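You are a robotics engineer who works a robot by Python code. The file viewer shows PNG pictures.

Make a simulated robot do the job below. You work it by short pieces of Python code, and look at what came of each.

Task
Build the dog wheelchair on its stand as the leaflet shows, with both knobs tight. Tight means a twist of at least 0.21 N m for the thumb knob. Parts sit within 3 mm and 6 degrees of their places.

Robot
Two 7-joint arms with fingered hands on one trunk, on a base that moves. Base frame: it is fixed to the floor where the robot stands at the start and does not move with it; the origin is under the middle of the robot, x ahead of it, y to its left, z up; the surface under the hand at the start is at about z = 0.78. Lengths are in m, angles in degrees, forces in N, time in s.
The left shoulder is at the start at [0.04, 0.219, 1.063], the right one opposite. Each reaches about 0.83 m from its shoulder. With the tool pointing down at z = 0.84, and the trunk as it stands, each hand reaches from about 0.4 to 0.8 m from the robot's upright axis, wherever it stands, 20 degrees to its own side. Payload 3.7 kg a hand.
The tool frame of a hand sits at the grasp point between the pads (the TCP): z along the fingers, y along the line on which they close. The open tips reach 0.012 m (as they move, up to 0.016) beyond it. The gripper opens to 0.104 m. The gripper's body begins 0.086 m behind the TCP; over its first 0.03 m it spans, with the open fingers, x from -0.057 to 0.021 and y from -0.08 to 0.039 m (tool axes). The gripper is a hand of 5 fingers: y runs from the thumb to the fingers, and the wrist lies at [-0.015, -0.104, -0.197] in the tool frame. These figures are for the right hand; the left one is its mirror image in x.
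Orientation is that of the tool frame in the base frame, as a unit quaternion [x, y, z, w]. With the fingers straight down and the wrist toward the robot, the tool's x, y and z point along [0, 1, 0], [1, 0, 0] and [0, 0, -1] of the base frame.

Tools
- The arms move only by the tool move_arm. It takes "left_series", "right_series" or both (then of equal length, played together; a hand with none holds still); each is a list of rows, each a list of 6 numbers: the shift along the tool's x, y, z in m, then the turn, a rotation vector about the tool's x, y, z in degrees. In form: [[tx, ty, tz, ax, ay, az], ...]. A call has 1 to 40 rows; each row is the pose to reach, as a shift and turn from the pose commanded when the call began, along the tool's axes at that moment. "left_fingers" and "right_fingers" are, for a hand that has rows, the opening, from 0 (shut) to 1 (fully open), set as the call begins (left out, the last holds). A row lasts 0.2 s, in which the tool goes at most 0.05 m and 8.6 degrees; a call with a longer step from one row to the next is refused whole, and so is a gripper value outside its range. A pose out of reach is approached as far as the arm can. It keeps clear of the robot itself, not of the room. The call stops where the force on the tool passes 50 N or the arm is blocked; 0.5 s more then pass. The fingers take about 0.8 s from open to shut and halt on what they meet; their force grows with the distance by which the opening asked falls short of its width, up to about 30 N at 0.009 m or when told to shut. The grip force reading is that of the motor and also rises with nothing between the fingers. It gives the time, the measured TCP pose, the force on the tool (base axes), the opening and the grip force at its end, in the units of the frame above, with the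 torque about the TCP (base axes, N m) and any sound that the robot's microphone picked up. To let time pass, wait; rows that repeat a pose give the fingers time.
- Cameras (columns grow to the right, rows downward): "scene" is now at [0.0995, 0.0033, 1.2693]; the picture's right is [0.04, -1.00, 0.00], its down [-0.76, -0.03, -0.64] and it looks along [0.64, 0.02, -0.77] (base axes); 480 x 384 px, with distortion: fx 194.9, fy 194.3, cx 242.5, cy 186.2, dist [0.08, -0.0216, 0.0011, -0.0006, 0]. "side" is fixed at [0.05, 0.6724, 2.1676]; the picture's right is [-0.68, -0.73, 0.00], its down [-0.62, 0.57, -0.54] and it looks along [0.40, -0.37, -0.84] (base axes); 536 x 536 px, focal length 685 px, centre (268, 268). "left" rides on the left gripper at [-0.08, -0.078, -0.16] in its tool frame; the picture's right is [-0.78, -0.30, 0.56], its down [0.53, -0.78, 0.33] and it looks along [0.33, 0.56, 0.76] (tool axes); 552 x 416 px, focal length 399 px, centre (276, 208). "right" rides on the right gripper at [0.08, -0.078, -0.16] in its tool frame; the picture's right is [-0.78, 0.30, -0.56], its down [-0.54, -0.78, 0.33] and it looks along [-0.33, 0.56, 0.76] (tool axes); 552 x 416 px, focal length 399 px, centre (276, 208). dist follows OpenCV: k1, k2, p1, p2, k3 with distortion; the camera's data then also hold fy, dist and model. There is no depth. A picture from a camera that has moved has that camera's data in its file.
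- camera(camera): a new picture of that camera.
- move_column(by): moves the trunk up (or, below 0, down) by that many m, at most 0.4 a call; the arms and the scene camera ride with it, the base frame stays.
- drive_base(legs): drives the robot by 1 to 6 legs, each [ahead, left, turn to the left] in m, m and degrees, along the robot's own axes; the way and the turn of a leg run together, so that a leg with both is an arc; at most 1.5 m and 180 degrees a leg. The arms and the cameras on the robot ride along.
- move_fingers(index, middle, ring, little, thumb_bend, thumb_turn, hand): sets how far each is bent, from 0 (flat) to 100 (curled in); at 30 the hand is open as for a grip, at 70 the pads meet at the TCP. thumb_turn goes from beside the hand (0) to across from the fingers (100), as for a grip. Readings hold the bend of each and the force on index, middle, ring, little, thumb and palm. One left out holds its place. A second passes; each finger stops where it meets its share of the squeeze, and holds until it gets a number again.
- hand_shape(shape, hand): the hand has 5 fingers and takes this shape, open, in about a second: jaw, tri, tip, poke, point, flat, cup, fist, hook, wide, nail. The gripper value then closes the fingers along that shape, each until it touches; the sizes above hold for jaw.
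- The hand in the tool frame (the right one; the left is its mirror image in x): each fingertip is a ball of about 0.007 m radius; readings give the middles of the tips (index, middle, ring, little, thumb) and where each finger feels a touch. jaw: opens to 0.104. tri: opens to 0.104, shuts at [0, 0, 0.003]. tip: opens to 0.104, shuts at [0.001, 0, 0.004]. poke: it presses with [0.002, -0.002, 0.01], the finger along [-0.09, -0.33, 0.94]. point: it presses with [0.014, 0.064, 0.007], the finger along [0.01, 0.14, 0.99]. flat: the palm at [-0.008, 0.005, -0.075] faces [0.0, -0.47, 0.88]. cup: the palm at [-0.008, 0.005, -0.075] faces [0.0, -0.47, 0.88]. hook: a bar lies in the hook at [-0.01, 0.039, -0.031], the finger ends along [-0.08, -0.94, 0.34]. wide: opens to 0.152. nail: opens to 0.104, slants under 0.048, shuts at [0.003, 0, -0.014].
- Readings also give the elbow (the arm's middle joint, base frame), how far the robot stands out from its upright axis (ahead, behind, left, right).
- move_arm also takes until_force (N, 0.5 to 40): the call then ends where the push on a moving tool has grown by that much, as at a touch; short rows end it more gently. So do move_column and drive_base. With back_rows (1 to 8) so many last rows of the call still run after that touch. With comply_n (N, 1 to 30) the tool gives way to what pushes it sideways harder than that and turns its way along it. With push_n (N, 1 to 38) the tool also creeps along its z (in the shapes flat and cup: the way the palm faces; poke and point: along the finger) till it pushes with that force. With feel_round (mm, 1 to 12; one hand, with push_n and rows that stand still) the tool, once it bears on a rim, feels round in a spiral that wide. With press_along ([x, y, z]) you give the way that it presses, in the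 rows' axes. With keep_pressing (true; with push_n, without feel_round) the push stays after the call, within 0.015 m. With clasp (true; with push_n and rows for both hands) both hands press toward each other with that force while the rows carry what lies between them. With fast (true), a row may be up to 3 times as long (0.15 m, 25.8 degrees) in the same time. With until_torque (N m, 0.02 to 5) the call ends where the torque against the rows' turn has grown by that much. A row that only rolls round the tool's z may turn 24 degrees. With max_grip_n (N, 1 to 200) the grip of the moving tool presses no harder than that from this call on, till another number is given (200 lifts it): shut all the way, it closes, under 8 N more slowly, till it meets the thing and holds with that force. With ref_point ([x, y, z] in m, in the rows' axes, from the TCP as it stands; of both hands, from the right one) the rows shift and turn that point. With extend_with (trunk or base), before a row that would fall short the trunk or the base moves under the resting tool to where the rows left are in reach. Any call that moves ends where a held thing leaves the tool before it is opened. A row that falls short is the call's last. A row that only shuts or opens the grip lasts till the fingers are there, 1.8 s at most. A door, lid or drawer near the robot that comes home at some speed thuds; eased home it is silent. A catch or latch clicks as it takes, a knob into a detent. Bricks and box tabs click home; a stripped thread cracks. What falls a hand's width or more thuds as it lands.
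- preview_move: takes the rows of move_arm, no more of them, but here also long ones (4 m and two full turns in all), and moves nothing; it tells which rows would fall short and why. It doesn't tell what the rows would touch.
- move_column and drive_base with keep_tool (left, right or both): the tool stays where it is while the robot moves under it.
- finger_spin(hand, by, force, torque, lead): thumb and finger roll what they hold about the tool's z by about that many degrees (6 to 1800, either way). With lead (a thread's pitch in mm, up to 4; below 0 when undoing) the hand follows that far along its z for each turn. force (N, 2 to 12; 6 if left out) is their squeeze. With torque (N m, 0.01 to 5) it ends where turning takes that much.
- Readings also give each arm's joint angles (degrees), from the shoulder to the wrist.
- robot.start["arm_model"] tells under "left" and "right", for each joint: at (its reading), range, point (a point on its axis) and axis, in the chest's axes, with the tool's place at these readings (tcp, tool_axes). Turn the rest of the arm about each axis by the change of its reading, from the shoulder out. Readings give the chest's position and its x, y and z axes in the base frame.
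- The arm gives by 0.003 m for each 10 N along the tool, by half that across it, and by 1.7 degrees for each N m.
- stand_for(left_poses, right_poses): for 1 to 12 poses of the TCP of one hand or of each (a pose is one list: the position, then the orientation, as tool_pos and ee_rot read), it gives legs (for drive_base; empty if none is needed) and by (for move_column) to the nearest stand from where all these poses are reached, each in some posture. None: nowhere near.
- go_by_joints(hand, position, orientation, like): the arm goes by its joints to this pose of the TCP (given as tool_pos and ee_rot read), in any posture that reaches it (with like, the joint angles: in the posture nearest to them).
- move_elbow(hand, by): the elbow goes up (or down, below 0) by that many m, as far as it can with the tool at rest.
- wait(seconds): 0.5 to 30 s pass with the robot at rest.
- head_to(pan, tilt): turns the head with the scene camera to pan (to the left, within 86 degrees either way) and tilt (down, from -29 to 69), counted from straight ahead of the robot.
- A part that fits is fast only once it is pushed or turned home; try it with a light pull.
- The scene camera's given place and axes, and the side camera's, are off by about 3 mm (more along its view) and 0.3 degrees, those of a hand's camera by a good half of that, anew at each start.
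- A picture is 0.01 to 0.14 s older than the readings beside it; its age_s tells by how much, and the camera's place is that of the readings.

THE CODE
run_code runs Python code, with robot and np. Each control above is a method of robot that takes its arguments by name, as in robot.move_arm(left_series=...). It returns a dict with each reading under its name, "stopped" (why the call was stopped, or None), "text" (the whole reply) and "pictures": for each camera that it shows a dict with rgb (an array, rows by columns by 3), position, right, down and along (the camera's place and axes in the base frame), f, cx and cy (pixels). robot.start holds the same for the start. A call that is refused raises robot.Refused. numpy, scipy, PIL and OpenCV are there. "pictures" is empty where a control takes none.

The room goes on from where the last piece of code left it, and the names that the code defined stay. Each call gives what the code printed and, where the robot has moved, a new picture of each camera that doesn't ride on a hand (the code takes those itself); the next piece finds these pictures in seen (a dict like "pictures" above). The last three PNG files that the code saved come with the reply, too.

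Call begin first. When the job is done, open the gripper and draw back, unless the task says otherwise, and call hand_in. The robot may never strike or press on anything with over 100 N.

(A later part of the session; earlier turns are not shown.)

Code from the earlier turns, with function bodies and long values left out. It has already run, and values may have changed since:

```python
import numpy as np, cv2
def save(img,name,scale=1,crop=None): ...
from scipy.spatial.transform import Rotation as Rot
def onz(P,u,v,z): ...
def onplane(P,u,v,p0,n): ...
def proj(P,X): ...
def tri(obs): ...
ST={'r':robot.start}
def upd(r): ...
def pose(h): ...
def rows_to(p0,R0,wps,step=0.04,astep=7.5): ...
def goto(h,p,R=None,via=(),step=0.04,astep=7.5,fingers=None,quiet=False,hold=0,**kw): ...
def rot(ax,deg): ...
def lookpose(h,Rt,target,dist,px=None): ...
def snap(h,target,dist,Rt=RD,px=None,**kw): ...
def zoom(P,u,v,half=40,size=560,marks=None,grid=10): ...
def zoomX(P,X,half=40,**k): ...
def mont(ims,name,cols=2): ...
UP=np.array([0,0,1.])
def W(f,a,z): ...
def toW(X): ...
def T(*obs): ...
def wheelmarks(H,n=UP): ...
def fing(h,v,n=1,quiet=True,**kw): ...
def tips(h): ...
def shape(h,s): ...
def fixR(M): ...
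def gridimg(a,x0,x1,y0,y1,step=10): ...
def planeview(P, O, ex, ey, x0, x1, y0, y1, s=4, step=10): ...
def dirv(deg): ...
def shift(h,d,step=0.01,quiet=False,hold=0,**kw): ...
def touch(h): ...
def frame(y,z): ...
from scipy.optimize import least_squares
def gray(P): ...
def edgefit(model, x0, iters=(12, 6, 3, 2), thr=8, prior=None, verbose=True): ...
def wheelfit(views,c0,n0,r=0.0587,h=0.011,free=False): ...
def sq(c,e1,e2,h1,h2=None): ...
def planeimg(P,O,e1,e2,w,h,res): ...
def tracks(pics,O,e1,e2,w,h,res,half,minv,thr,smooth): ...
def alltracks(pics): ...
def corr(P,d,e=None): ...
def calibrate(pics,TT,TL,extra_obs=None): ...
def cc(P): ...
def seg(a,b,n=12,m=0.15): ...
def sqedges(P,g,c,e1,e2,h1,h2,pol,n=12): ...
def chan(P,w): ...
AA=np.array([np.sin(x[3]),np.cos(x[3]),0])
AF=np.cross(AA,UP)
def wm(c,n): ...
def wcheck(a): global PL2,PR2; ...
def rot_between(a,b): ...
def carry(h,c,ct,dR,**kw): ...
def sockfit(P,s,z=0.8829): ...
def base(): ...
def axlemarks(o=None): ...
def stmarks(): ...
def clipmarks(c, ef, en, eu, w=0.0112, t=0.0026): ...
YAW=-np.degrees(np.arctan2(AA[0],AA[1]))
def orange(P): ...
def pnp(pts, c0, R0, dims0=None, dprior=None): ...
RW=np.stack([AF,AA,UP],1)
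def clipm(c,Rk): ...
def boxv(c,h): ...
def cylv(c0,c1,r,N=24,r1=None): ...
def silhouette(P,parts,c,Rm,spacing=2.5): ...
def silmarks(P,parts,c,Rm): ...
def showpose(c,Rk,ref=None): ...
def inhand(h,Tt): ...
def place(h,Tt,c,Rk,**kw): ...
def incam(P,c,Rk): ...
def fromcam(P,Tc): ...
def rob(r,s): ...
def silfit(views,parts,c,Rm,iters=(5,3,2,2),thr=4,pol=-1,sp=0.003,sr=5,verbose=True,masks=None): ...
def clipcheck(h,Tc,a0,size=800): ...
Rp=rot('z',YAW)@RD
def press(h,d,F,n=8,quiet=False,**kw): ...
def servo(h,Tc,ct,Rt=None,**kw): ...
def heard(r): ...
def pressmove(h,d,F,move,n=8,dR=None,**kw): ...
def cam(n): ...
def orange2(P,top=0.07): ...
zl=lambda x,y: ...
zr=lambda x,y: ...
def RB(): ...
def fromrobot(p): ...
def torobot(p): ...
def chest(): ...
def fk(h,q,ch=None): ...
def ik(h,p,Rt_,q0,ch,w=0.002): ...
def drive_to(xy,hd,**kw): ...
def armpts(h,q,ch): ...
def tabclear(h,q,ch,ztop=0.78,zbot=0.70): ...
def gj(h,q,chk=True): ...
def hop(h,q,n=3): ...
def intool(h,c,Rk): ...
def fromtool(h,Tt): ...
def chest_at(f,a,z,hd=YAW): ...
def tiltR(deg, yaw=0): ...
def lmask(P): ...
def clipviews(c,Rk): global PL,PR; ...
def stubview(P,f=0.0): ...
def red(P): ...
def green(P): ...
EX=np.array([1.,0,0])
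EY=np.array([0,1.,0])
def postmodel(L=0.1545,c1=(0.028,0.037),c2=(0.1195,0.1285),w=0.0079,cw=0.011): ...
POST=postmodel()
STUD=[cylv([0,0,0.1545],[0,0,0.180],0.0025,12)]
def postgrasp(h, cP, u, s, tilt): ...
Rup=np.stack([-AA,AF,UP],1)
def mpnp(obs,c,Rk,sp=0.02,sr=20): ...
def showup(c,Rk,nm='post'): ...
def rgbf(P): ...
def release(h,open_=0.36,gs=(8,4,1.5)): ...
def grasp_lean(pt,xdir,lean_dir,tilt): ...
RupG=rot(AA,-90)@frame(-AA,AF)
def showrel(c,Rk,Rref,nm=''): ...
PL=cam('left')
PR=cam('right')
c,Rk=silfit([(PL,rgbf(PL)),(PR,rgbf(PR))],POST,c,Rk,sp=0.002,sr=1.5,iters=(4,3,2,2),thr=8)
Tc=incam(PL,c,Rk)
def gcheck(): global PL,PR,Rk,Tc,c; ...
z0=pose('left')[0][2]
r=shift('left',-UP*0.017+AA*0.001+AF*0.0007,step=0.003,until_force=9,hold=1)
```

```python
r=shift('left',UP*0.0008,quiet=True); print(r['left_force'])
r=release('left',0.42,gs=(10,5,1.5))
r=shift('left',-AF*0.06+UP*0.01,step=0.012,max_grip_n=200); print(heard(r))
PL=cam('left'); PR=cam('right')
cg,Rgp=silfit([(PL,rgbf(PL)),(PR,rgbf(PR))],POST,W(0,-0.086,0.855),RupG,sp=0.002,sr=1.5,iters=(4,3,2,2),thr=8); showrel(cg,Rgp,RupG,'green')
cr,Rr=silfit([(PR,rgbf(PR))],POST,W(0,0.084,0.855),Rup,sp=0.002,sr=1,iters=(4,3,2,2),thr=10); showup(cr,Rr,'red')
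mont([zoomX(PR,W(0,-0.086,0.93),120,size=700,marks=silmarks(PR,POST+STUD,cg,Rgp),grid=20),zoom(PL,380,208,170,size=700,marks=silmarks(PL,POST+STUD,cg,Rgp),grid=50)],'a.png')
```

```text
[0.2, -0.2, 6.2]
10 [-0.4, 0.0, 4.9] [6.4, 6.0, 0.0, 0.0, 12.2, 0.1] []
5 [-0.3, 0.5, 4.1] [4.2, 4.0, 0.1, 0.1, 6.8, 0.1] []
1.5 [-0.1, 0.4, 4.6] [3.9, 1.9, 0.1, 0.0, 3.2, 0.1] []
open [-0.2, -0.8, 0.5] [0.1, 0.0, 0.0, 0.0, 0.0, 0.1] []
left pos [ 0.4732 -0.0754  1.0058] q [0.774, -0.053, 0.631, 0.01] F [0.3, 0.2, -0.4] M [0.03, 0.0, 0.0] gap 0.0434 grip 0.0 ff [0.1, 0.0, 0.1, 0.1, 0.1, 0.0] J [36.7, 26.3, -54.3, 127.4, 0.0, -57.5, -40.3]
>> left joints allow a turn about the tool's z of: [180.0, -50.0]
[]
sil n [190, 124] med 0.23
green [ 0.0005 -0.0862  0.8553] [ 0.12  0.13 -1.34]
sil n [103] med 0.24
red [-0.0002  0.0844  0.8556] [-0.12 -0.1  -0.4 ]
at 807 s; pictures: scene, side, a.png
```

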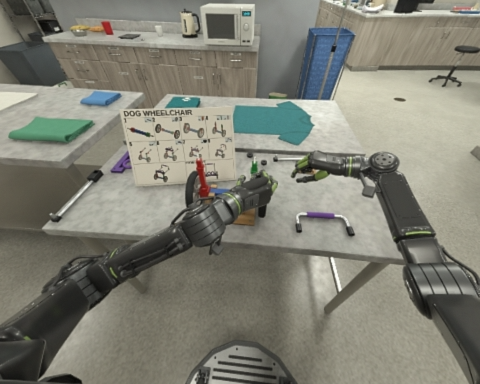

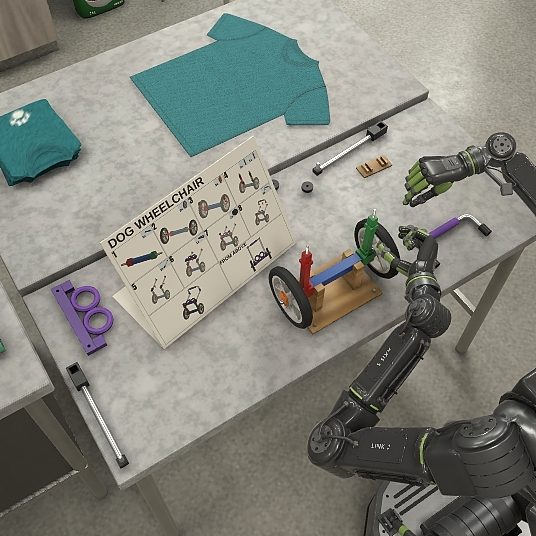

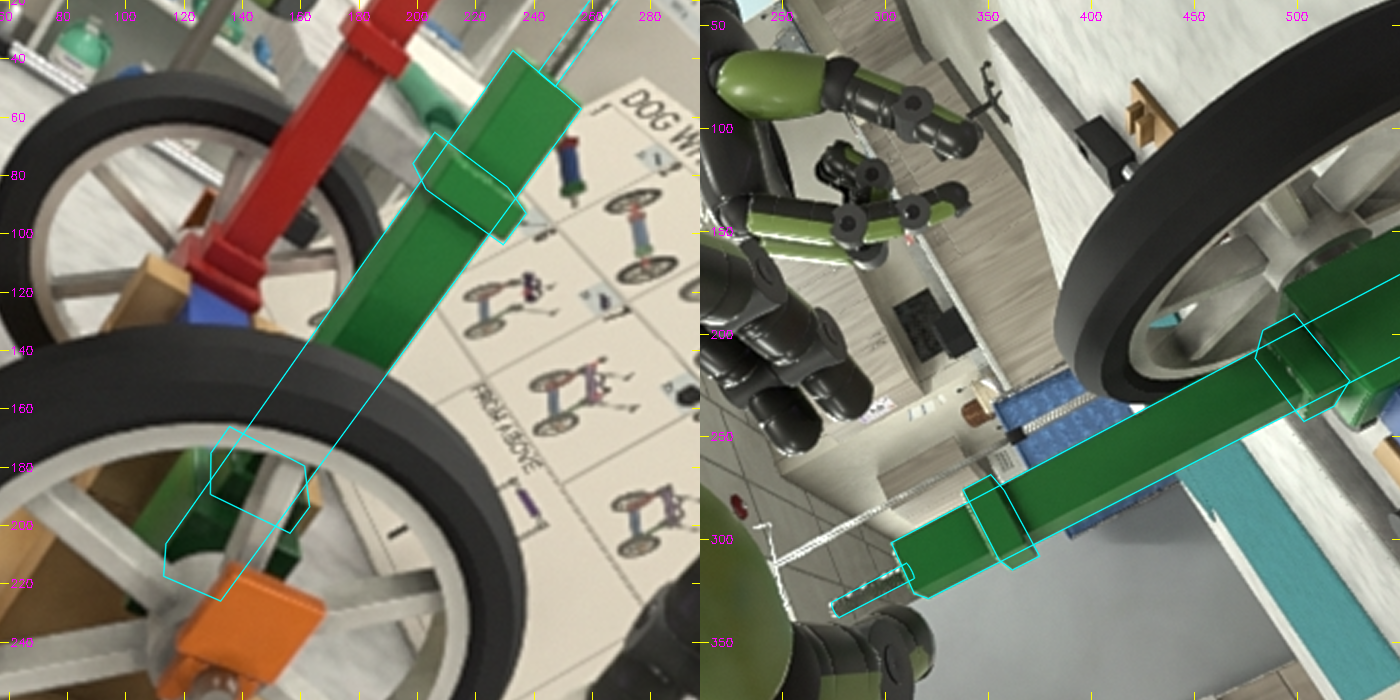

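```python
p,R=pose('left')
r=goto('left',W(-0.14,0.20,1.10),tiltR(20,-30),via=[(p-AF*0.04+UP*0.08,R)],step=0.03,astep=6); print(toW(r['left_elbow']))
p,R=pose('right')
r=goto('right',W(0.0,-0.33,1.03),tiltR(10,10),via=[(p-AA*0.06+UP*0.06,R)],step=0.03,astep=6); print(toW(r['right_elbow']))
r=drive_to(W(-0.42,-0.12,0)[:2],base()[2]); print(toW(pose('left')[0]),toW(pose('right')[0]))
r=shape('right','tri'); r=fing('right',0.5)
tg=np.array([0.815,-0.32,0.79])
for Rt in (tiltR(0,10),tiltR(5,45)):
    pv=lookpose('right',Rt,tg,0.34); p0,R0=pose('right'); print(toW(pv),robot.preview_move(right_series=rows_to(p0,R0,[(pv,Rt)]))['text'][:200])
```

```text
left pos [0.451  0.2217 1.0988] q [0.892, 0.416, 0.072, 0.16] F [0.5, -0.2, -0.6] M [0.01, 0.02, -0.04] gap 0.0434 grip 0.0 ff [0.0, 0.0, 0.1, 0.0, 0.1, 0.1] J [31.8, 46.5, 16.4, 124.7, 74.8, -95.8, 1.8]
>> left joints allow a turn about the tool's z of: [190.0, -150.0]
[-0.4024  0.3553  0.9921]
right pos [ 0.4959 -0.3259  1.0295] q [0.705, 0.704, 0.063, 0.061] F [-0.7, 0.1, 0.8] M [-0.01, 0.01, 0.03] gap 0.0098 grip 0.0 ff [0.1, 0.1, 0.0, 0.0, 0.0, 0.0] J [54.3, 41.0, -29.9, 105.7, 45.1, -86.2, 25.9]
>> right joints allow a turn about the tool's z of: [160.0, -170.0]
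[-0.3196 -0.5181  1.0329]
base [0.1196, -0.0421, -10.1] [-0.4191 -0.118   0.    ] [0.608, 0.344, 0.528, 0.499] None
[0.0092 0.1797 1.0985] [ 0.1516 -0.3497  1.0291]
[ 0.2314 -0.3497  0.9222] every row is in reach
right fingertips at the last pose, as now bent (base frame): [[0.75, -0.377, 0.918], [0.751, -0.394, 0.918], [0.712, -0.41, 0.977], [0.71, -0.422, 0.984], [0.684, -0.385, 0.919]]
[ 0.2848 -0.3906  0.9134] every row is in reach
right fingertips at the last pose, as now bent (base frame): [[0.785, -0.409, 0.912], [0.795, -0.423, 0.912], [0.768, -0.461, 0.968], [0.773, -0.472, 0.974], [0.735, -0.454, 0.90
at 820 s; pictures: scene, side
```

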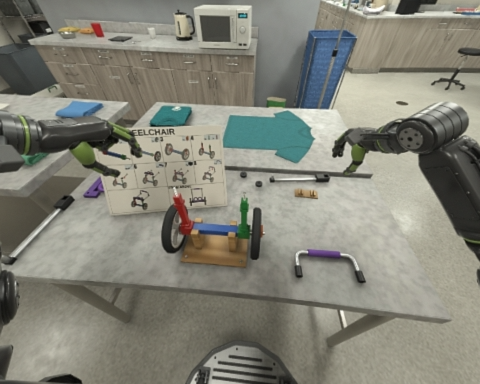

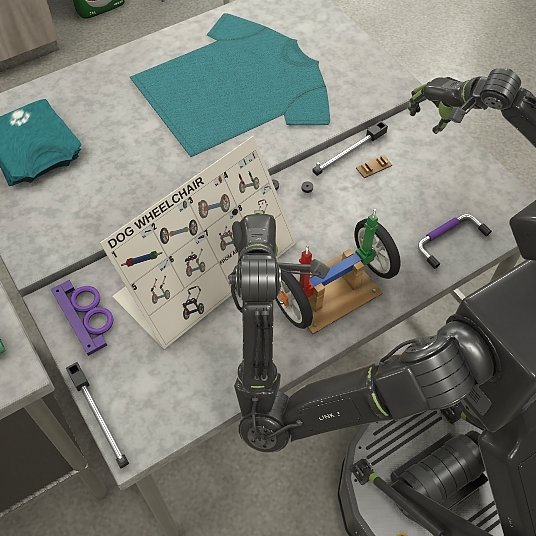

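```python
E1=snap('right',tg+np.array([0,-0.03,0]),0.33,Rt=tiltR(0,10),hold=1)
E2=snap('right',tg+np.array([0,-0.03,0]),0.33,Rt=tiltR(5,50),hold=1)
save(E1,'a.png',2); save(E2,'b.png',2)
```

```text
right pos [ 0.7226 -0.4153  0.9121] q [0.707, 0.707, -0.002, -0.001] F [0.8, -0.5, 0.1] M [-0.03, 0.03, 0.03] gap 0.0517 grip 0.0 ff [0.1, 0.1, 0.0, 0.1, 0.0, 0.1] J [58.2, 30.4, -36.1, 68.7, 44.4, -72.6, 7.9]
>> right joints allow a turn about the tool's z of: [100.0, -50.0]
right pos [ 0.7656 -0.4526  0.9072] q [0.502, 0.864, 0.03, 0.014] F [0.2, -0.6, 0.4] M [-0.01, 0.01, 0.0] gap 0.0517 grip 0.1 ff [0.1, 0.0, 0.0, 0.0, 0.0, 0.0] J [80.0, 17.7, -30.3, 9.1, 68.0, -65.3, -61.0]
>> right hand out of reach, approached as far as the arm can: row 5 (row 5: the arm is stretched; short by 0.007 m and 3.0 degrees) | right joints allow a turn about the tool's z of: [0.0, 0.0]
at 823 s; pictures: scene, side, a.png, b.png
```

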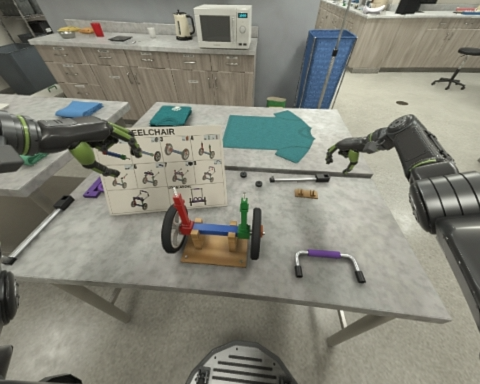

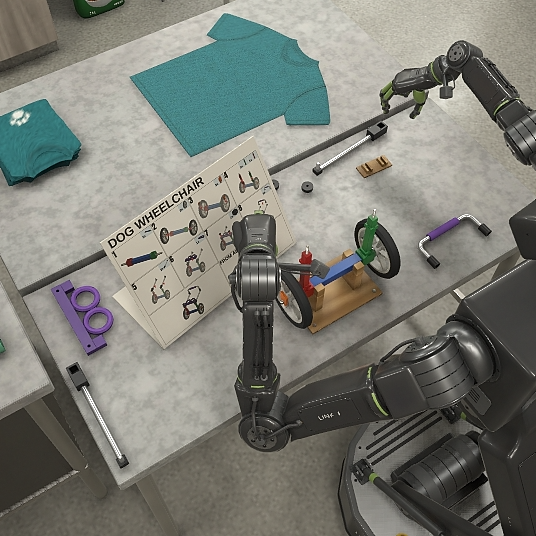

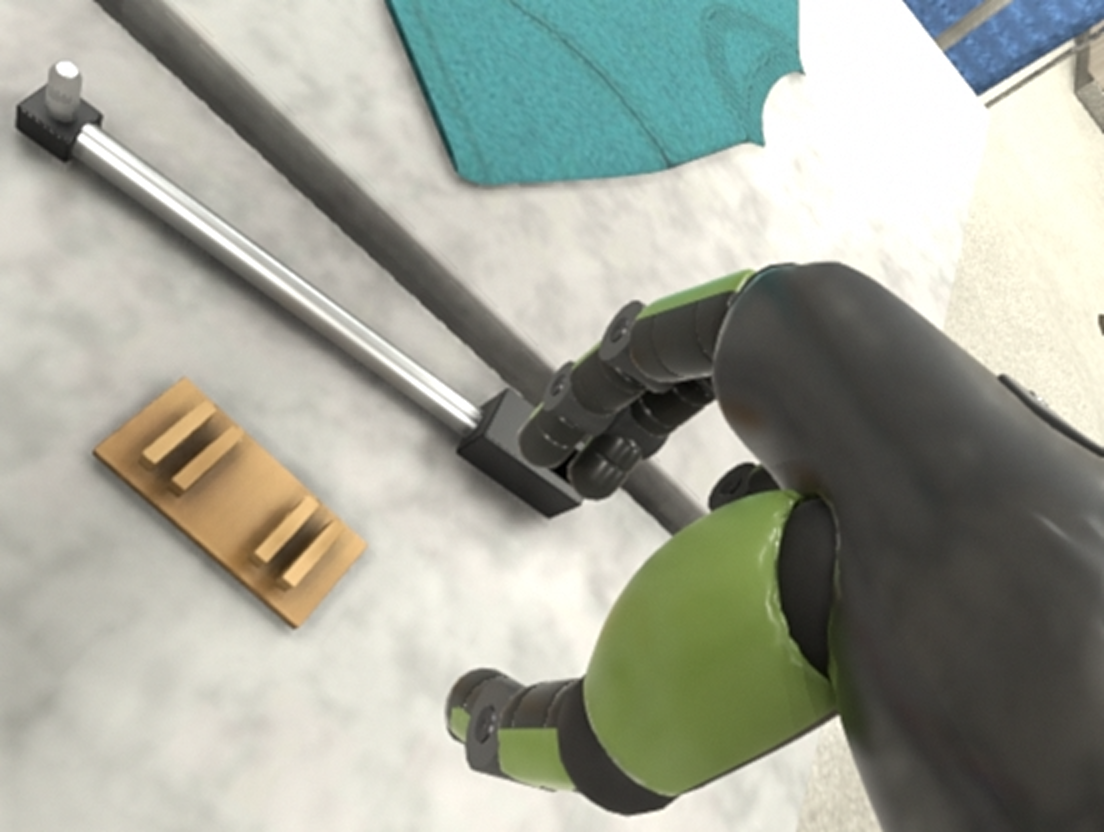

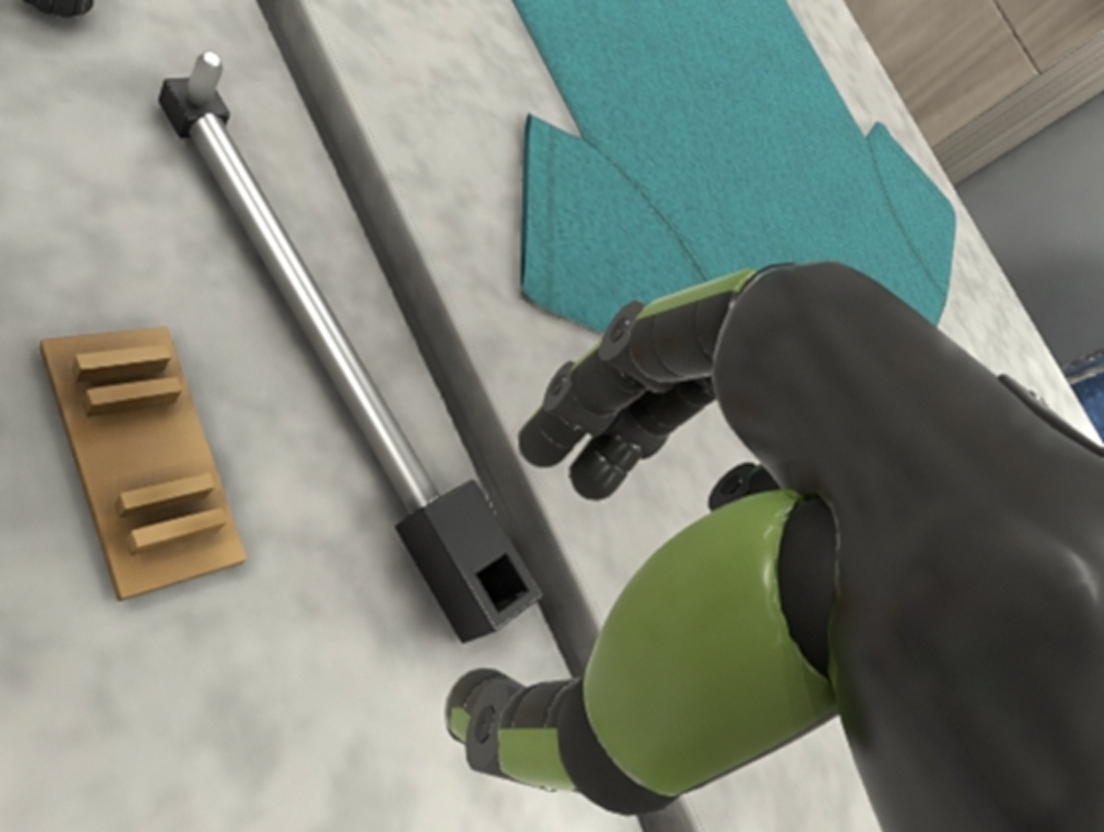

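```python
r=goto('right',W(0.19,-0.36,0.95),tiltR(5,20),step=0.02,astep=5)
pts={'blk near top L':[(E1,459/2,441/2),(E2,412/2,513/2)],'blk near bot L':[(E1,457/2,452/2),(E2,395/2,526/2)],'blk far top L':[(E1,510/2,389/2),(E2,475/2,480/2)],'blk near top R':[(E1,583/2,500/2),(E2,496/2,629/2)],'blk near bot R':[(E1,549/2,517/2),(E2,463/2,642/2)],'peg':[(E1,66/2,69/2),(E2,210/2,59/2)]}
for k,o in pts.items(): print(k,tri(o))
mont([zoom(E2,235,280,50),zoom(E1,260,228,50),zoom(E2,98,48,30),zoom(E1,32,55,30)],'a.png')
```

```text
right pos [ 0.6761 -0.3875  0.9505] q [0.644, 0.764, 0.032, 0.03] F [-0.5, 0.2, 1.0] M [-0.01, -0.01, -0.01] gap 0.0517 grip 0.1 ff [0.1, 0.1, 0.0, 0.0, 0.1, 0.1] J [52.6, 38.6, -33.2, 88.8, 51.5, -74.7, 7.4]
>> right joints allow a turn about the tool's z of: [150.0, -80.0]
blk near top L (array([ 0.817 , -0.427 ,  0.7833]), array([0.0012, 0.0012]))
blk near bot L (array([ 0.8095, -0.4277,  0.7837]), array([0.0008, 0.0008]))
blk far top L (array([ 0.8352, -0.4299,  0.8082]), array([0.0004, 0.0004]))
blk near top R (array([ 0.8079, -0.4795,  0.8079]), array([0.0014, 0.0014]))
blk near bot R (array([ 0.8073, -0.4798,  0.7823]), array([0.0007, 0.0007]))
peg (array([ 0.8344, -0.2387,  0.8163]), array([0.0009, 0.0009]))
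at 825 s; pictures: scene, side, a.png
```

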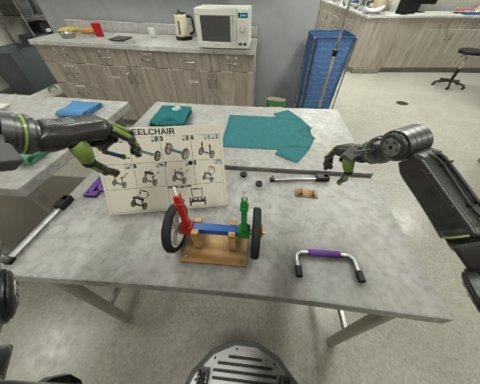

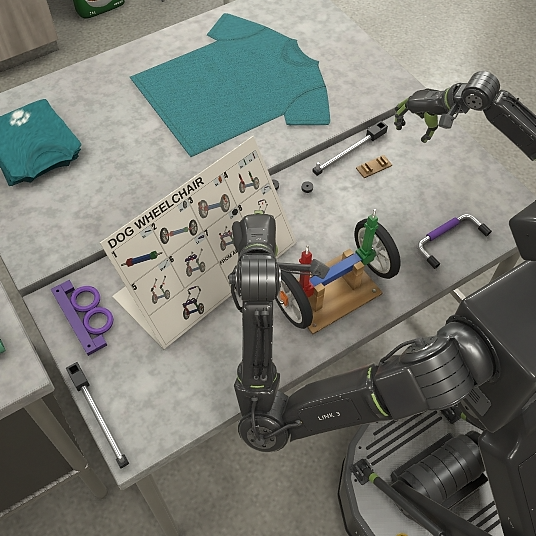

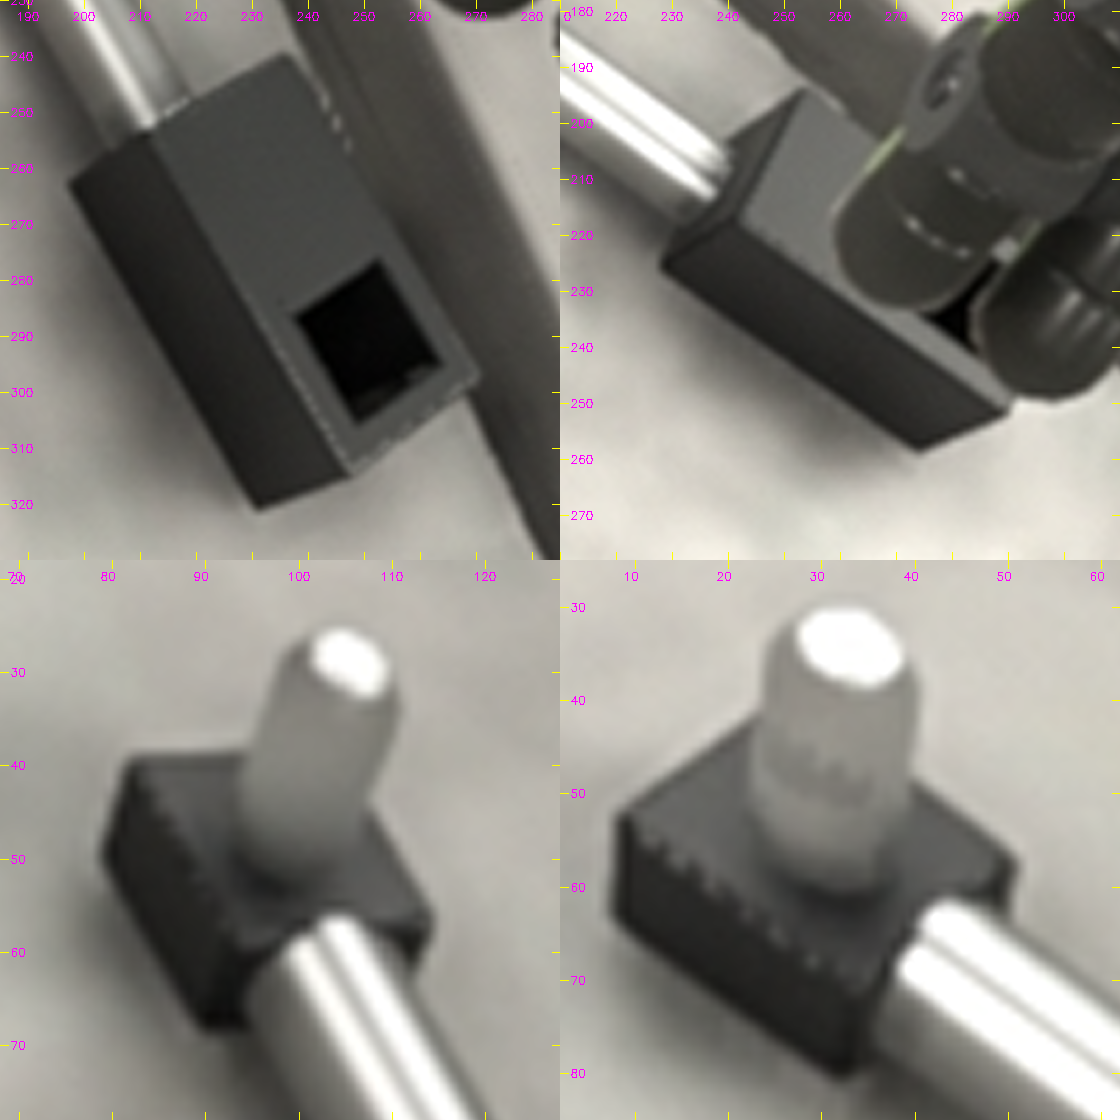

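```python
def railpts(d):
    xb,xf,wb,hb,h,Lp,le,ze0,ze1,zp_=d
    return [(E2,(xf,wb,hb),(211.8,253.4)),(E2,(xf,wb,0),(197,262.9)),(E2,(xf,-wb,hb),(236.3,239.3)),(E2,(-xb,-wb,hb),(270.9,297.1)),(E2,(-xb,wb,hb),(247.9,314.6)),(E2,(-xb,wb,0),(230.9,321.3)),
    (E2,(h,h,hb),(237.9,286.4)),(E2,(h,-h,hb),(253,276.3)),(E2,(-h,-h,hb),(264.3,294.6)),(E2,(-h,h,hb),(248.9,305.7)),
    (E1,(xf,-wb,hb),(253.8,193.9)),(E1,(xf,wb,hb),(241.6,216.9)),(E1,(xf,wb,0),(227.9,225.5)),(E1,(-xb,wb,0),(274.3,258.9)),(E1,(-xb,wb,hb),(290.9,251.4)),
    (E2,(Lp+le,le,ze1),(81.9,39.2)),(E2,(Lp-le,le,ze1),(92.9,59.3)),(E2,(Lp-le,-le,ze1),(114.5,55.7)),(E2,(Lp+le,le,ze0),(78.7,49.9)),(E2,(Lp-le,le,ze0),(90,68.8)),(E2,(Lp,0,zp_),(105.4,29)),
    (E1,(Lp+le,le,ze1),(7.8,52.3)),(E1,(Lp-le,le,ze1),(33.9,70.5)),(E1,(Lp-le,-le,ze1),(51.1,57.2)),(E1,(Lp+le,le,ze0),(7.5,62.7)),(E1,(Lp-le,le,ze0),(32.9,80.9)),(E1,(Lp,0,zp_),(33.1,34.3))]
d0=np.array([0.013,0.037,0.013,0.026,0.009,0.225,0.011,0.005,0.021,0.042]); c00=np.array([0.821,-0.467,0.781]); R00=np.stack([EY,-EX,UP],1)
def res(x):
    Rx=Rot.from_rotvec(x[3:6]).as_matrix()@R00; d=d0+x[6:]
    return np.r_[np.concatenate([proj(P,c00+x[:3]+Rx@np.array(X))[0]-uv for P,X,uv in railpts(d)]),(d[7]+d[8]-d[3])*1e4]
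s=least_squares(res,np.zeros(16),x_scale=1e-3); print(np.abs(s.fun).mean(),(d0+s.x[6:]).round(4),c00+s.x[:3],np.degrees(s.x[3:6]))
cA=c00+s.x[:3]; RA=Rot.from_rotvec(s.x[3:6]).as_matrix()@R00; dA=d0+s.x[6:]
def railmodel(d,rt=0.007):
    xb,xf,wb,hb,h,Lp,le,ze0,ze1,zp_=d
    return [boxv([(xf-xb)/2,0,hb/2],[(xf+xb)/2,wb,hb/2]),cylv([xf,0,hb/2],[Lp-le,0,hb/2],rt,16),boxv([Lp,0,(ze0+ze1)/2],[le,le,(ze1-ze0)/2]),cylv([Lp,0,ze1],[Lp,0,zp_-0.002],0.005,12)]
RAIL=railmodel(dA)
mont([zoomX(A,cA+RA[:,0]*0.11,180,size=700,marks=silmarks(A,RAIL,cA,RA),grid=50) for A in (E1,E2)],'a.png')
print('edge',[toW(onz(E2,u_/2,v_/2,0.78)) for u_,v_ in [(258,0),(420,365),(570,675)]],[toW(onz(E1,u_/2,v_/2,0.78)) for u_,v_ in [(95,0),(490,365)]])
print(toW(cA),toW(cA+RA[:,0]*dA[5]))
```

```text
0.5933502186861382 [0.0129 0.0393 0.0126 0.0255 0.0082 0.2289 0.0093 0.0068 0.0187 0.0399] [ 0.8207 -0.4679  0.7814] [-1.0885 -0.0485 -3.3873]
edge [array([ 0.3772, -0.1167,  0.78  ]), array([ 0.3729, -0.3135,  0.78  ]), array([ 0.3754, -0.461 ,  0.78  ])] [array([ 0.3782, -0.1484,  0.78  ]), array([ 0.3783, -0.3654,  0.78  ])]
[ 0.3461 -0.4135  0.7814] [ 0.3191 -0.1862  0.777 ]
at 825 s; pictures: a.png
```

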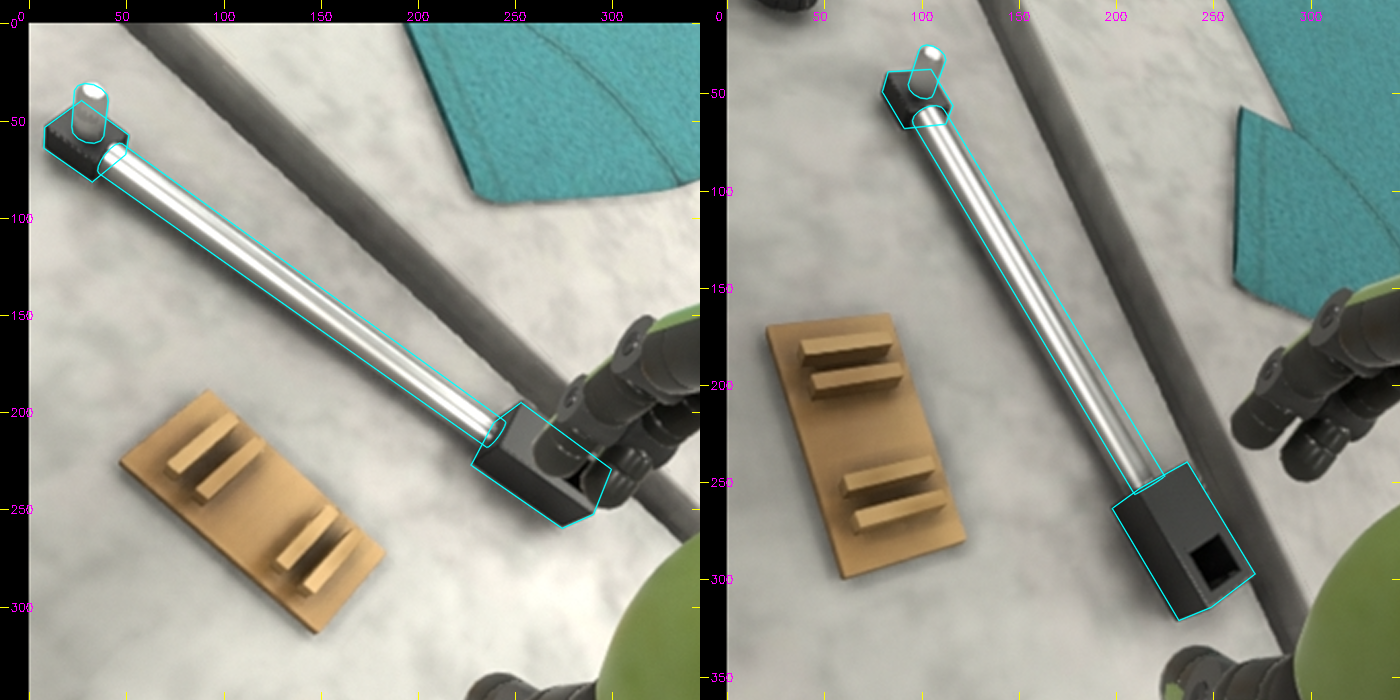

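```python
dA=np.array([0.0129,0.0393,0.0126,0.0255,0.0085,0.2295,0.0093,0.0068,0.0187,0.0399]); RAIL=railmodel(dA,0.006)
print('top edge',[toW(onplane(E2,u_/2,v_/2,W(0.376,0,0),AF)) for u_,v_ in [(301,0),(425,300),(597,620)]],[toW(onplane(E1,u_/2,v_/2,W(0.378,0,0),AF)) for u_,v_ in [(140,0),(560,372)]])
qn=np.array(ST['r']['right_joint angles'],float)
def ikpath(h,q,poses,ch,n=8):
    out=[]; p0,R0,_=fk(h,q,ch)
    for p,R in poses:
        rv=Rot.from_matrix(R0.T@R).as_rotvec()
        for s in np.linspace(0,1,n+1)[1:]: q,e=ik(h,p0+(p-p0)*s,R0@Rot.from_rotvec(rv*s).as_matrix(),q,ch)
        p0,R0=p,R; out.append((q.round().tolist(),round(e,2),toW(fk(h,q,ch)[2][3]).round(2).tolist()))
    return out
for bf,ba,z,hd in [(-0.5,0.1,1.2,0),(-0.5,0.25,1.2,0),(-0.5,0.25,1.2,-30),(-0.45,0.3,1.2,-45)]:
    ch=chest_at(bf,ba,z,YAW+hd); print(bf,ba,z,hd,ikpath('right',qn,[(W(0.0,-0.086,1.05),rot('z',-20)@Rp),(W(0.01,-0.086,1.0),rot('z',-90)@Rp)],ch)[-1])
```

```text
top edge [array([ 0.376 , -0.1454,  0.8107]), array([ 0.376 , -0.2918,  0.799 ]), array([ 0.376 , -0.4431,  0.8109])] [array([ 0.378 , -0.1666,  0.7996]), array([ 0.378 , -0.3869,  0.8108])]
-0.5 0.1 1.2 0 ([97.0, 23.0, -102.0, 85.0, 79.0, -114.0, 148.0], np.float64(0.0), [-0.16, -0.22, 1.24])
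-0.5 0.25 1.2 0 ([92.0, 45.0, -93.0, 91.0, 64.0, -114.0, 131.0], np.float64(0.0), [-0.22, -0.18, 1.21])
-0.5 0.25 1.2 -30 ([72.0, -11.0, -49.0, 49.0, 7.0, -114.0, 91.0], np.float64(0.0), [-0.28, -0.04, 1.12])
-0.45 0.3 1.2 -45 ([74.0, -19.0, -53.0, 43.0, 9.0, -106.0, 86.0], np.float64(0.0), [-0.29, 0.0, 1.13])
at 825 s; pictures: none, as the robot has not moved
```

```python
ur=RA[:,0]*[1,1,0]; ur/=np.linalg.norm(ur); print(np.degrees(np.arctan2(ur@AA,ur@AF)))
pt=cA+RA@np.array([0.085,0,0.0128]); print(toW(pt))
pg,Rg=grasp_lean(pt-UP*0.001,ur,ur,0)
for bf,ba,z in [(-0.38,-0.12,1.08),(-0.38,-0.05,1.08),(-0.36,-0.1,1.06)]:
    ch=chest_at(bf,ba,z)
    for dy in (-75,-90):
        Rs_=rot('z',dy)@Rg; us=rot('z',dy)@ur; ps=W(0.10,-0.32,0.796)
        pb=ps-us*0.075; Rb_=frame(np.cross(-UP,-us),-UP)
        print(bf,ba,z,dy); 
        for o in ikpath('right',qn,[(pg,Rg),(ps,Rs_),(pb+UP*0.1,Rp),(pb,Rb_)],ch): print('   ',o)
for bf,ba,z in [(-0.5,0.0,1.2),(-0.5,0.1,1.2),(-0.55,0.1,1.16)]:
    print(ikpath('right',qn,[(W(0.01,-0.086,1.0),rot('z',90)@Rp),(W(0.01,-0.086,1.09),rot('z',90)@Rp)],chest_at(bf,ba,z)))
```

```text
96.7722659177659
[ 0.336  -0.3289  0.7926]
-0.38 -0.12 1.08 -75
    ([66.0, 15.0, -41.0, 43.0, 39.0, -61.0, 8.0], np.float64(0.0), [-0.05, -0.41, 0.97])
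    ([75.0, 33.0, -87.0, 102.0, 50.0, -114.0, 133.0], np.float64(0.0), [-0.07, -0.5, 1.01])
    ([88.0, 68.0, -84.0, 135.0, 57.0, -79.0, 70.0], np.float64(0.0), [-0.2, -0.63, 1.08])
    ([74.0, 58.0, -84.0, 94.0, 118.0, -76.0, -82.0], np.float64(0.0), [-0.16, -0.6, 1.03])
-0.38 -0.12 1.08 -90
    ([66.0, 15.0, -41.0, 43.0, 39.0, -61.0, 8.0], np.float64(0.0), [-0.05, -0.41, 0.97])
    ([81.0, 29.0, -95.0, 95.0, 63.0, -114.0, 147.0], np.float64(0.0), [-0.06, -0.48, 1.04])
    ([97.0, 64.0, -95.0, 137.0, 57.0, -78.0, 76.0], np.float64(0.0), [-0.19, -0.62, 1.1])
    ([81.0, 61.0, -94.0, 102.0, 117.0, -60.0, -67.0], np.float64(0.0), [-0.17, -0.61, 1.05])
-0.38 -0.05 1.08 -75
    ([67.0, 20.0, -38.0, 38.0, 44.0, -59.0, -2.0], np.float64(0.0), [-0.06, -0.37, 0.98])
    ([66.0, 43.0, -75.0, 106.0, 42.0, -114.0, 121.0], np.float64(0.0), [-0.12, -0.47, 0.99])
    ([73.0, 80.0, -69.0, 132.0, 61.0, -72.0, 55.0], np.float64(0.0), [-0.27, -0.58, 1.07])
    ([65.0, 62.0, -72.0, 88.0, 116.0, -85.0, -90.0], np.float64(0.0), [-0.19, -0.54, 1.02])
-0.38 -0.05 1.08 -90
    ([67.0, 20.0, -38.0, 38.0, 44.0, -59.0, -2.0], np.float64(0.0), [-0.06, -0.37, 0.98])
    ([77.0, 40.0, -88.0, 99.0, 55.0, -114.0, 138.0], np.float64(0.0), [-0.09, -0.46, 1.02])
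    ([89.0, 78.0, -86.0, 134.0, 60.0, -72.0, 61.0], np.float64(0.0), [-0.26, -0.58, 1.08])
    ([76.0, 68.0, -88.0, 97.0, 120.0, -68.0, -78.0], np.float64(0.0), [-0.21, -0.56, 1.05])
-0.36 -0.1 1.06 -75
    ([63.0, 21.0, -40.0, 54.0, 40.0, -67.0, 10.0], np.float64(0.0), [-0.05, -0.42, 0.94])
    ([80.0, 38.0, -91.0, 109.0, 55.0, -114.0, 135.0], np.float64(0.0), [-0.06, -0.5, 1.02])
    ([93.0, 74.0, -86.0, 139.0, 63.0, -79.0, 67.0], np.float64(0.0), [-0.22, -0.62, 1.07])
    ([78.0, 63.0, -87.0, 99.0, 121.0, -76.0, -83.0], np.float64(0.0), [-0.16, -0.59, 1.03])
-0.36 -0.1 1.06 -90
    ([63.0, 21.0, -40.0, 54.0, 40.0, -67.0, 10.0], np.float64(0.0), [-0.05, -0.42, 0.94])
    ([86.0, 34.0, -97.0, 103.0, 67.0, -114.0, 150.0], np.float64(0.0), [-0.05, -0.48, 1.04])
    ([103.0, 70.0, -96.0, 140.0, 62.0, -79.0, 73.0], np.float64(0.0), [-0.2, -0.61, 1.09])
    ([85.0, 67.0, -97.0, 107.0, 119.0, -62.0, -68.0], np.float64(0.0), [-0.18, -0.6, 1.05])
[([61.0, 24.0, -41.0, 82.0, 83.0, -93.0, -45.0], np.float64(0.0), [-0.2, -0.34, 1.07]), ([71.0, 22.0, -39.0, 79.0, 88.0, -100.0, -40.0], np.float64(0.0), [-0.17, -0.33, 1.12])]
[([59.0, 34.0, -35.0, 80.0, 89.0, -98.0, -55.0], np.float64(0.0), [-0.22, -0.29, 1.08]), ([70.0, 33.0, -34.0, 78.0, 92.0, -105.0, -49.0], np.float64(0.0), [-0.2, -0.28, 1.12])]
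[([70.0, 27.0, -36.0, 62.0, 86.0, -102.0, -61.0], np.float64(0.0), [-0.24, -0.25, 1.08]), ([81.0, 25.0, -36.0, 57.0, 88.0, -109.0, -57.0], np.float64(0.0), [-0.22, -0.24, 1.13])]
at 825 s; pictures: none, as the robot has not moved
```

```python
r=shift('left',UP*0.05-AF*0.05+AA*0.06,step=0.03,quiet=True)
r=shift('right',UP*0.07,step=0.03,quiet=True)
r=upd(robot.move_column(by=-0.08)); print(r['chest position'],toW(r['left_elbow']),toW(r['right_elbow']))
r=drive_to(W(-0.38,-0.10,0)[:2],base()[2]); print(toW(pose('left')[0]),toW(pose('right')[0]))
r=fing('right',0.30)
r=goto('right',pg+UP*0.04,Rg,via=[(pg+UP*0.10,Rg)],step=0.025,astep=6,hold=1); print(toW(r['right_elbow']))
P=cam('right')
c2,R2=silfit([(P,rgbf(P))],RAIL[1:],cA,RA,sp=[0.003,0.003,0.0003],sr=[0.3,0.3,2],thr=10); print(c2-cA, np.degrees(Rot.from_matrix(R2@RA.T).as_rotvec()))
p,R=pose('right'); tp=tips('right'); mid=((tp[0]+tp[1])/2+tp[4])/2; err=(c2+R2@np.array([0.085,0,0.0128]))-(p+R@mid); print('mid',mid,'err',err@RW)
save(zoom(P,210,208,210,size=900,marks=silmarks(P,RAIL,c2,R2),grid=50),'a.png')
```

```text
[0.1194, -0.0418, 1.0815] [-0.294   0.3803  0.9565] [-0.1452 -0.5237  0.9715]
base [0.158, -0.0299, -9.8] [-0.3835 -0.0992  0.    ] [0.673, 0.389, 0.568, 0.482] None
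[0.0005 0.2588 1.07  ] [ 0.2275 -0.3414  0.9406]
right pos [ 0.826  -0.3799  0.8353] q [0.727, 0.687, 0.001, 0.0] F [1.0, 1.3, 0.4] M [0.01, -0.02, 0.03] gap 0.0316 grip 0.0 ff [0.0, 0.0, 0.1, 0.0, 0.0, 0.0] J [67.6, 19.1, -39.2, 47.5, 40.3, -66.2, 6.8]
>> right joints allow a turn about the tool's z of: [60.0, -30.0]
[-0.0531 -0.4107  0.9809]
sil n [247] med 0.03
[-0.002   0.0035  0.0001] [ 0.1652 -0.0154 -0.2329]
mid [ 0.0003 -0.0003  0.0036] err [-0.0017 -0.     -0.0388]
at 835 s; pictures: scene, side, a.png
```

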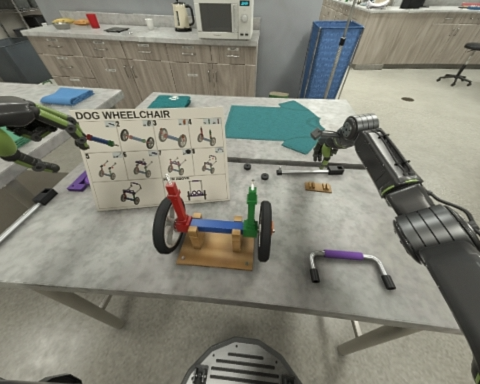

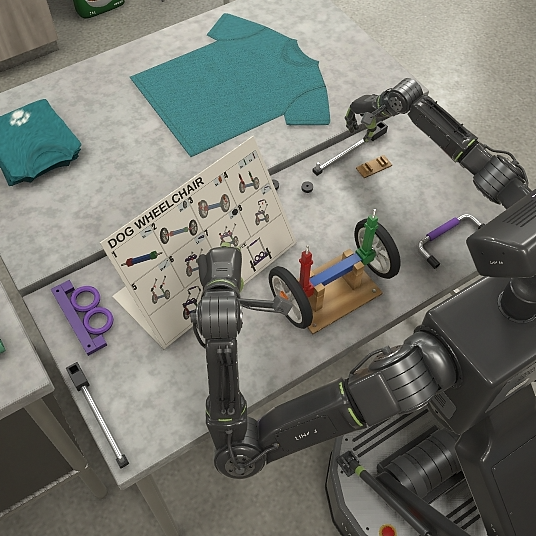

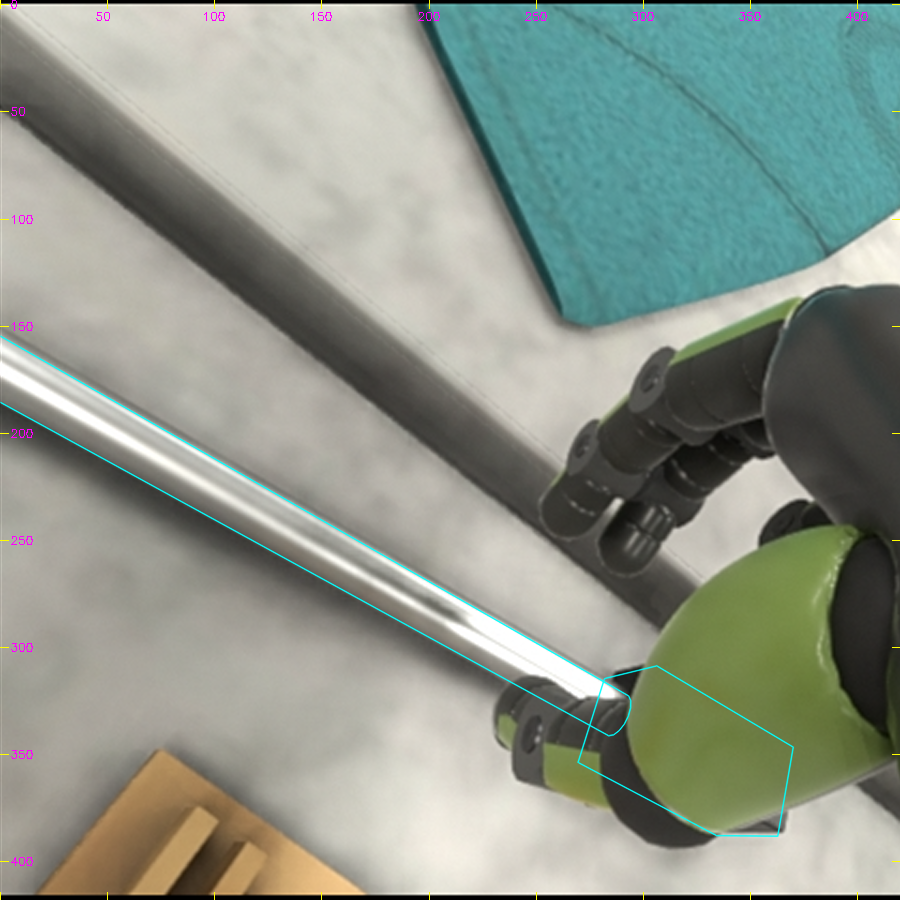

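```python
r=fing('right',0.22)
r=shift('right',np.array([err[0],err[1],0]),quiet=True)
r=shift('right',-UP*0.0395,step=0.006,until_force=3,hold=1); touch('right')
r=fing('right',0.0,n=2,max_grip_n=15,quiet=False); touch('right')
r=shift('right',UP*0.025-AF*0.005,step=0.006,hold=1); touch('right')
P=cam('right'); save(P,'a.png',1.5)
```

```text
right pos [ 0.8239 -0.3813  0.7962] q [0.727, 0.686, 0.001, -0.001] F [0.3, -0.9, 0.0] M [-0.01, 0.0, -0.01] gap 0.0219 grip 0.2 ff [0.0, 0.1, 0.0, 0.0, 0.1, 0.0] J [64.6, 18.4, -39.2, 45.3, 39.6, -61.7, 6.0]
>> right joints allow a turn about the tool's z of: [60.0, -30.0]
[] [[8.2, 19.2, 3.0], [-8.9, 17.5, 4.6], [-25.0, -7.0, -55.0], [-35.3, -7.6, -60.4], [-0.2, -18.9, 3.3]]
right pos [ 0.8242 -0.3806  0.7978] q [0.727, 0.686, 0.001, 0.0] F [-0.2, 0.0, 2.0] M [0.01, -0.01, -0.03] gap 0.006 grip 5.3 ff [2.5, 1.5, 0.1, 0.0, 4.4, 0.0] J [64.7, 18.4, -39.2, 45.4, 39.6, -61.8, 6.0]
>> right joints allow a turn about the tool's z of: [60.0, -30.0]
['right_touch: [[0.0085, 0.0048, 0.0071], [-0.0093, 0.0056, 0.0067], -, -, [0.0001, -0.0068, 0.0059]]'] [[9.1, 9.4, 3.5], [-9.5, 10.3, 3.1], [-24.4, -6.9, -58.9], [-37.5, -8.7, -65.5], [0.3, -11.3, 2.8]]
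right pos [ 0.8232 -0.3823  0.8058] q [0.727, 0.686, 0.0, -0.001] F [-0.1, 0.0, 0.4] M [0.0, 0.01, 0.03] gap 0.0001 grip 14.7 ff [0.0, 0.0, 0.0, 0.0, 0.0, 0.1] J [64.7, 19.0, -38.9, 47.3, 39.5, -63.4, 6.6]
STOPPED stopped in row 4 (right hand): the held thing left the tool; the commanded pose is now the measured one
>> right joints allow a turn about the tool's z of: [60.0, -30.0] | stopped in row 4 (right hand): the held thing left the tool; the commanded pose is now the measured one
[] [[8.5, 3.5, 4.1], [-9.3, 3.9, 2.7], [-24.9, -7.7, -54.6], [-35.7, -8.0, -62.3], [-0.1, -6.0, 1.8]]
at 841 s; pictures: scene, side, a.png
```

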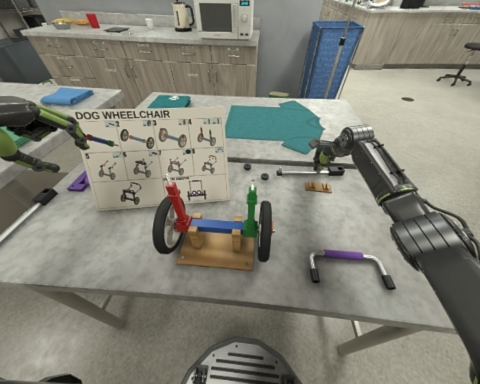

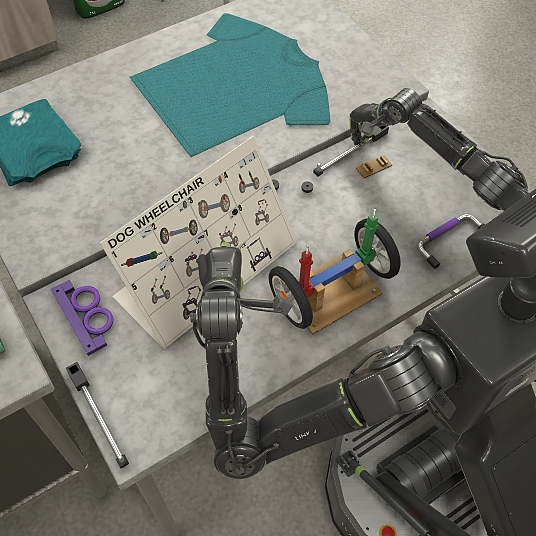

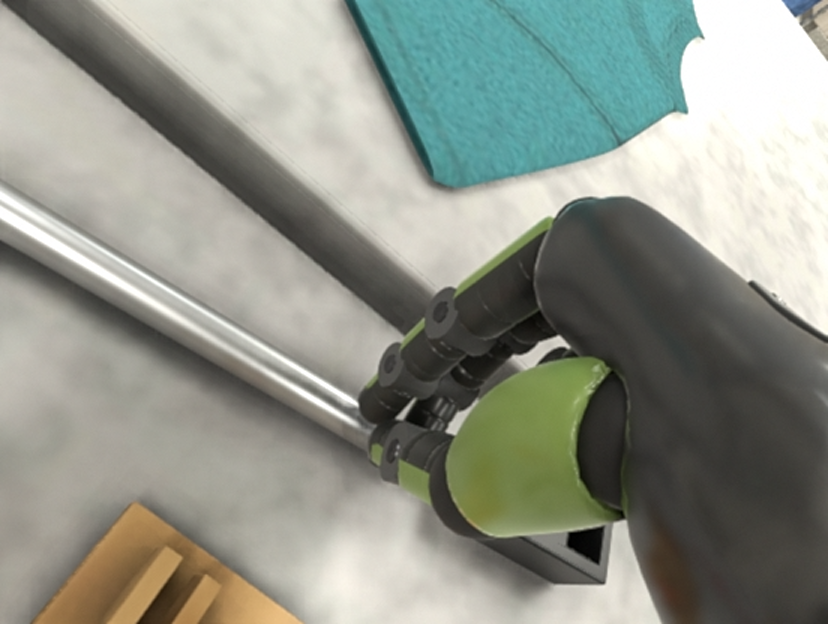

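```python
r=fing('right',0.22,n=2)
P=cam('right')
c2,R2=silfit([(P,rgbf(P))],RAIL[1:2],c2,R2,sp=[0.003,0.0003,0.0003],sr=[0.3,0.3,2],thr=10,iters=(8,5,3,2)); print(c2-cA, np.degrees(Rot.from_matrix(R2@RA.T).as_rotvec()))
p,R=pose('right'); tp=tips('right'); mid=((tp[0]+tp[1])/2+tp[4])/2; err=(c2+R2@np.array([0.085,0,0.0128]))-(p+R@mid); print('mid',mid,'err',err@RW)
r=shift('right',np.array([err[0],err[1],0]),quiet=True)
r=shift('right',-UP*0.02,step=0.003,until_force=2.5); touch('right')
r=shift('right',UP*0.0007,quiet=True)
r=fing('right',0.0,n=3,max_grip_n=12,quiet=False); touch('right')
```

```text
sil n [147] med 0.22
[-0.0028  0.0035  0.    ] [ 0.1191 -0.0259 -0.7818]
mid [-0.0001 -0.0003  0.0036] err [ 0.0007  0.0031 -0.0097]
right pos [ 0.8234 -0.3782  0.7926] q [0.727, 0.687, 0.001, -0.001] F [-0.3, -0.2, 1.0] M [0.02, 0.02, -0.02] gap 0.0219 grip 0.1 ff [0.0, 0.1, 0.0, 0.1, 0.6, 0.1] J [64.0, 18.1, -39.0, 45.7, 39.0, -61.5, 6.4]
STOPPED stopped in row 7 (right hand): the force on the tool changed by as much as was asked; the commanded pose now lies on the row's line, as far along as the tool got
>> right joints allow a turn about the tool's z of: [60.0, -30.0] | stopped in row 7 (right hand): the force on the tool changed by as much as was asked; the commanded pose now lies on the row's line, as far along as the tool got
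['right_touch: [-, -, -, -, [0.003, -0.0231, 0.0122]]'] [[9.2, 17.7, 3.9], [-9.6, 18.7, 4.1], [-24.9, -7.7, -54.6], [-35.7, -8.0, -62.3], [-0.1, -18.7, 3.1]]
right pos [ 0.8233 -0.3785  0.7929] q [0.727, 0.687, 0.001, -0.001] F [-0.7, 0.6, 0.8] M [-0.04, 0.0, -0.04] gap 0.0088 grip 12.0 ff [6.5, 4.1, 0.0, 0.1, 10.5, 0.0] J [63.8, 18.3, -39.0, 46.2, 39.0, -61.7, 6.5]
>> right joints allow a turn about the tool's z of: [60.0, -30.0]
['right_touch: [[0.009, 0.0058, 0.0055], [-0.0096, 0.006, 0.0051], -, -, [-0.0001, -0.0078, 0.0044]]'] [[8.4, 9.5, 3.7], [-9.3, 11.1, 2.4], [-24.6, -7.5, -61.0], [-35.3, -7.0, -67.5], [0.1, -13.8, 3.5]]
at 847 s; pictures: scene, side
```

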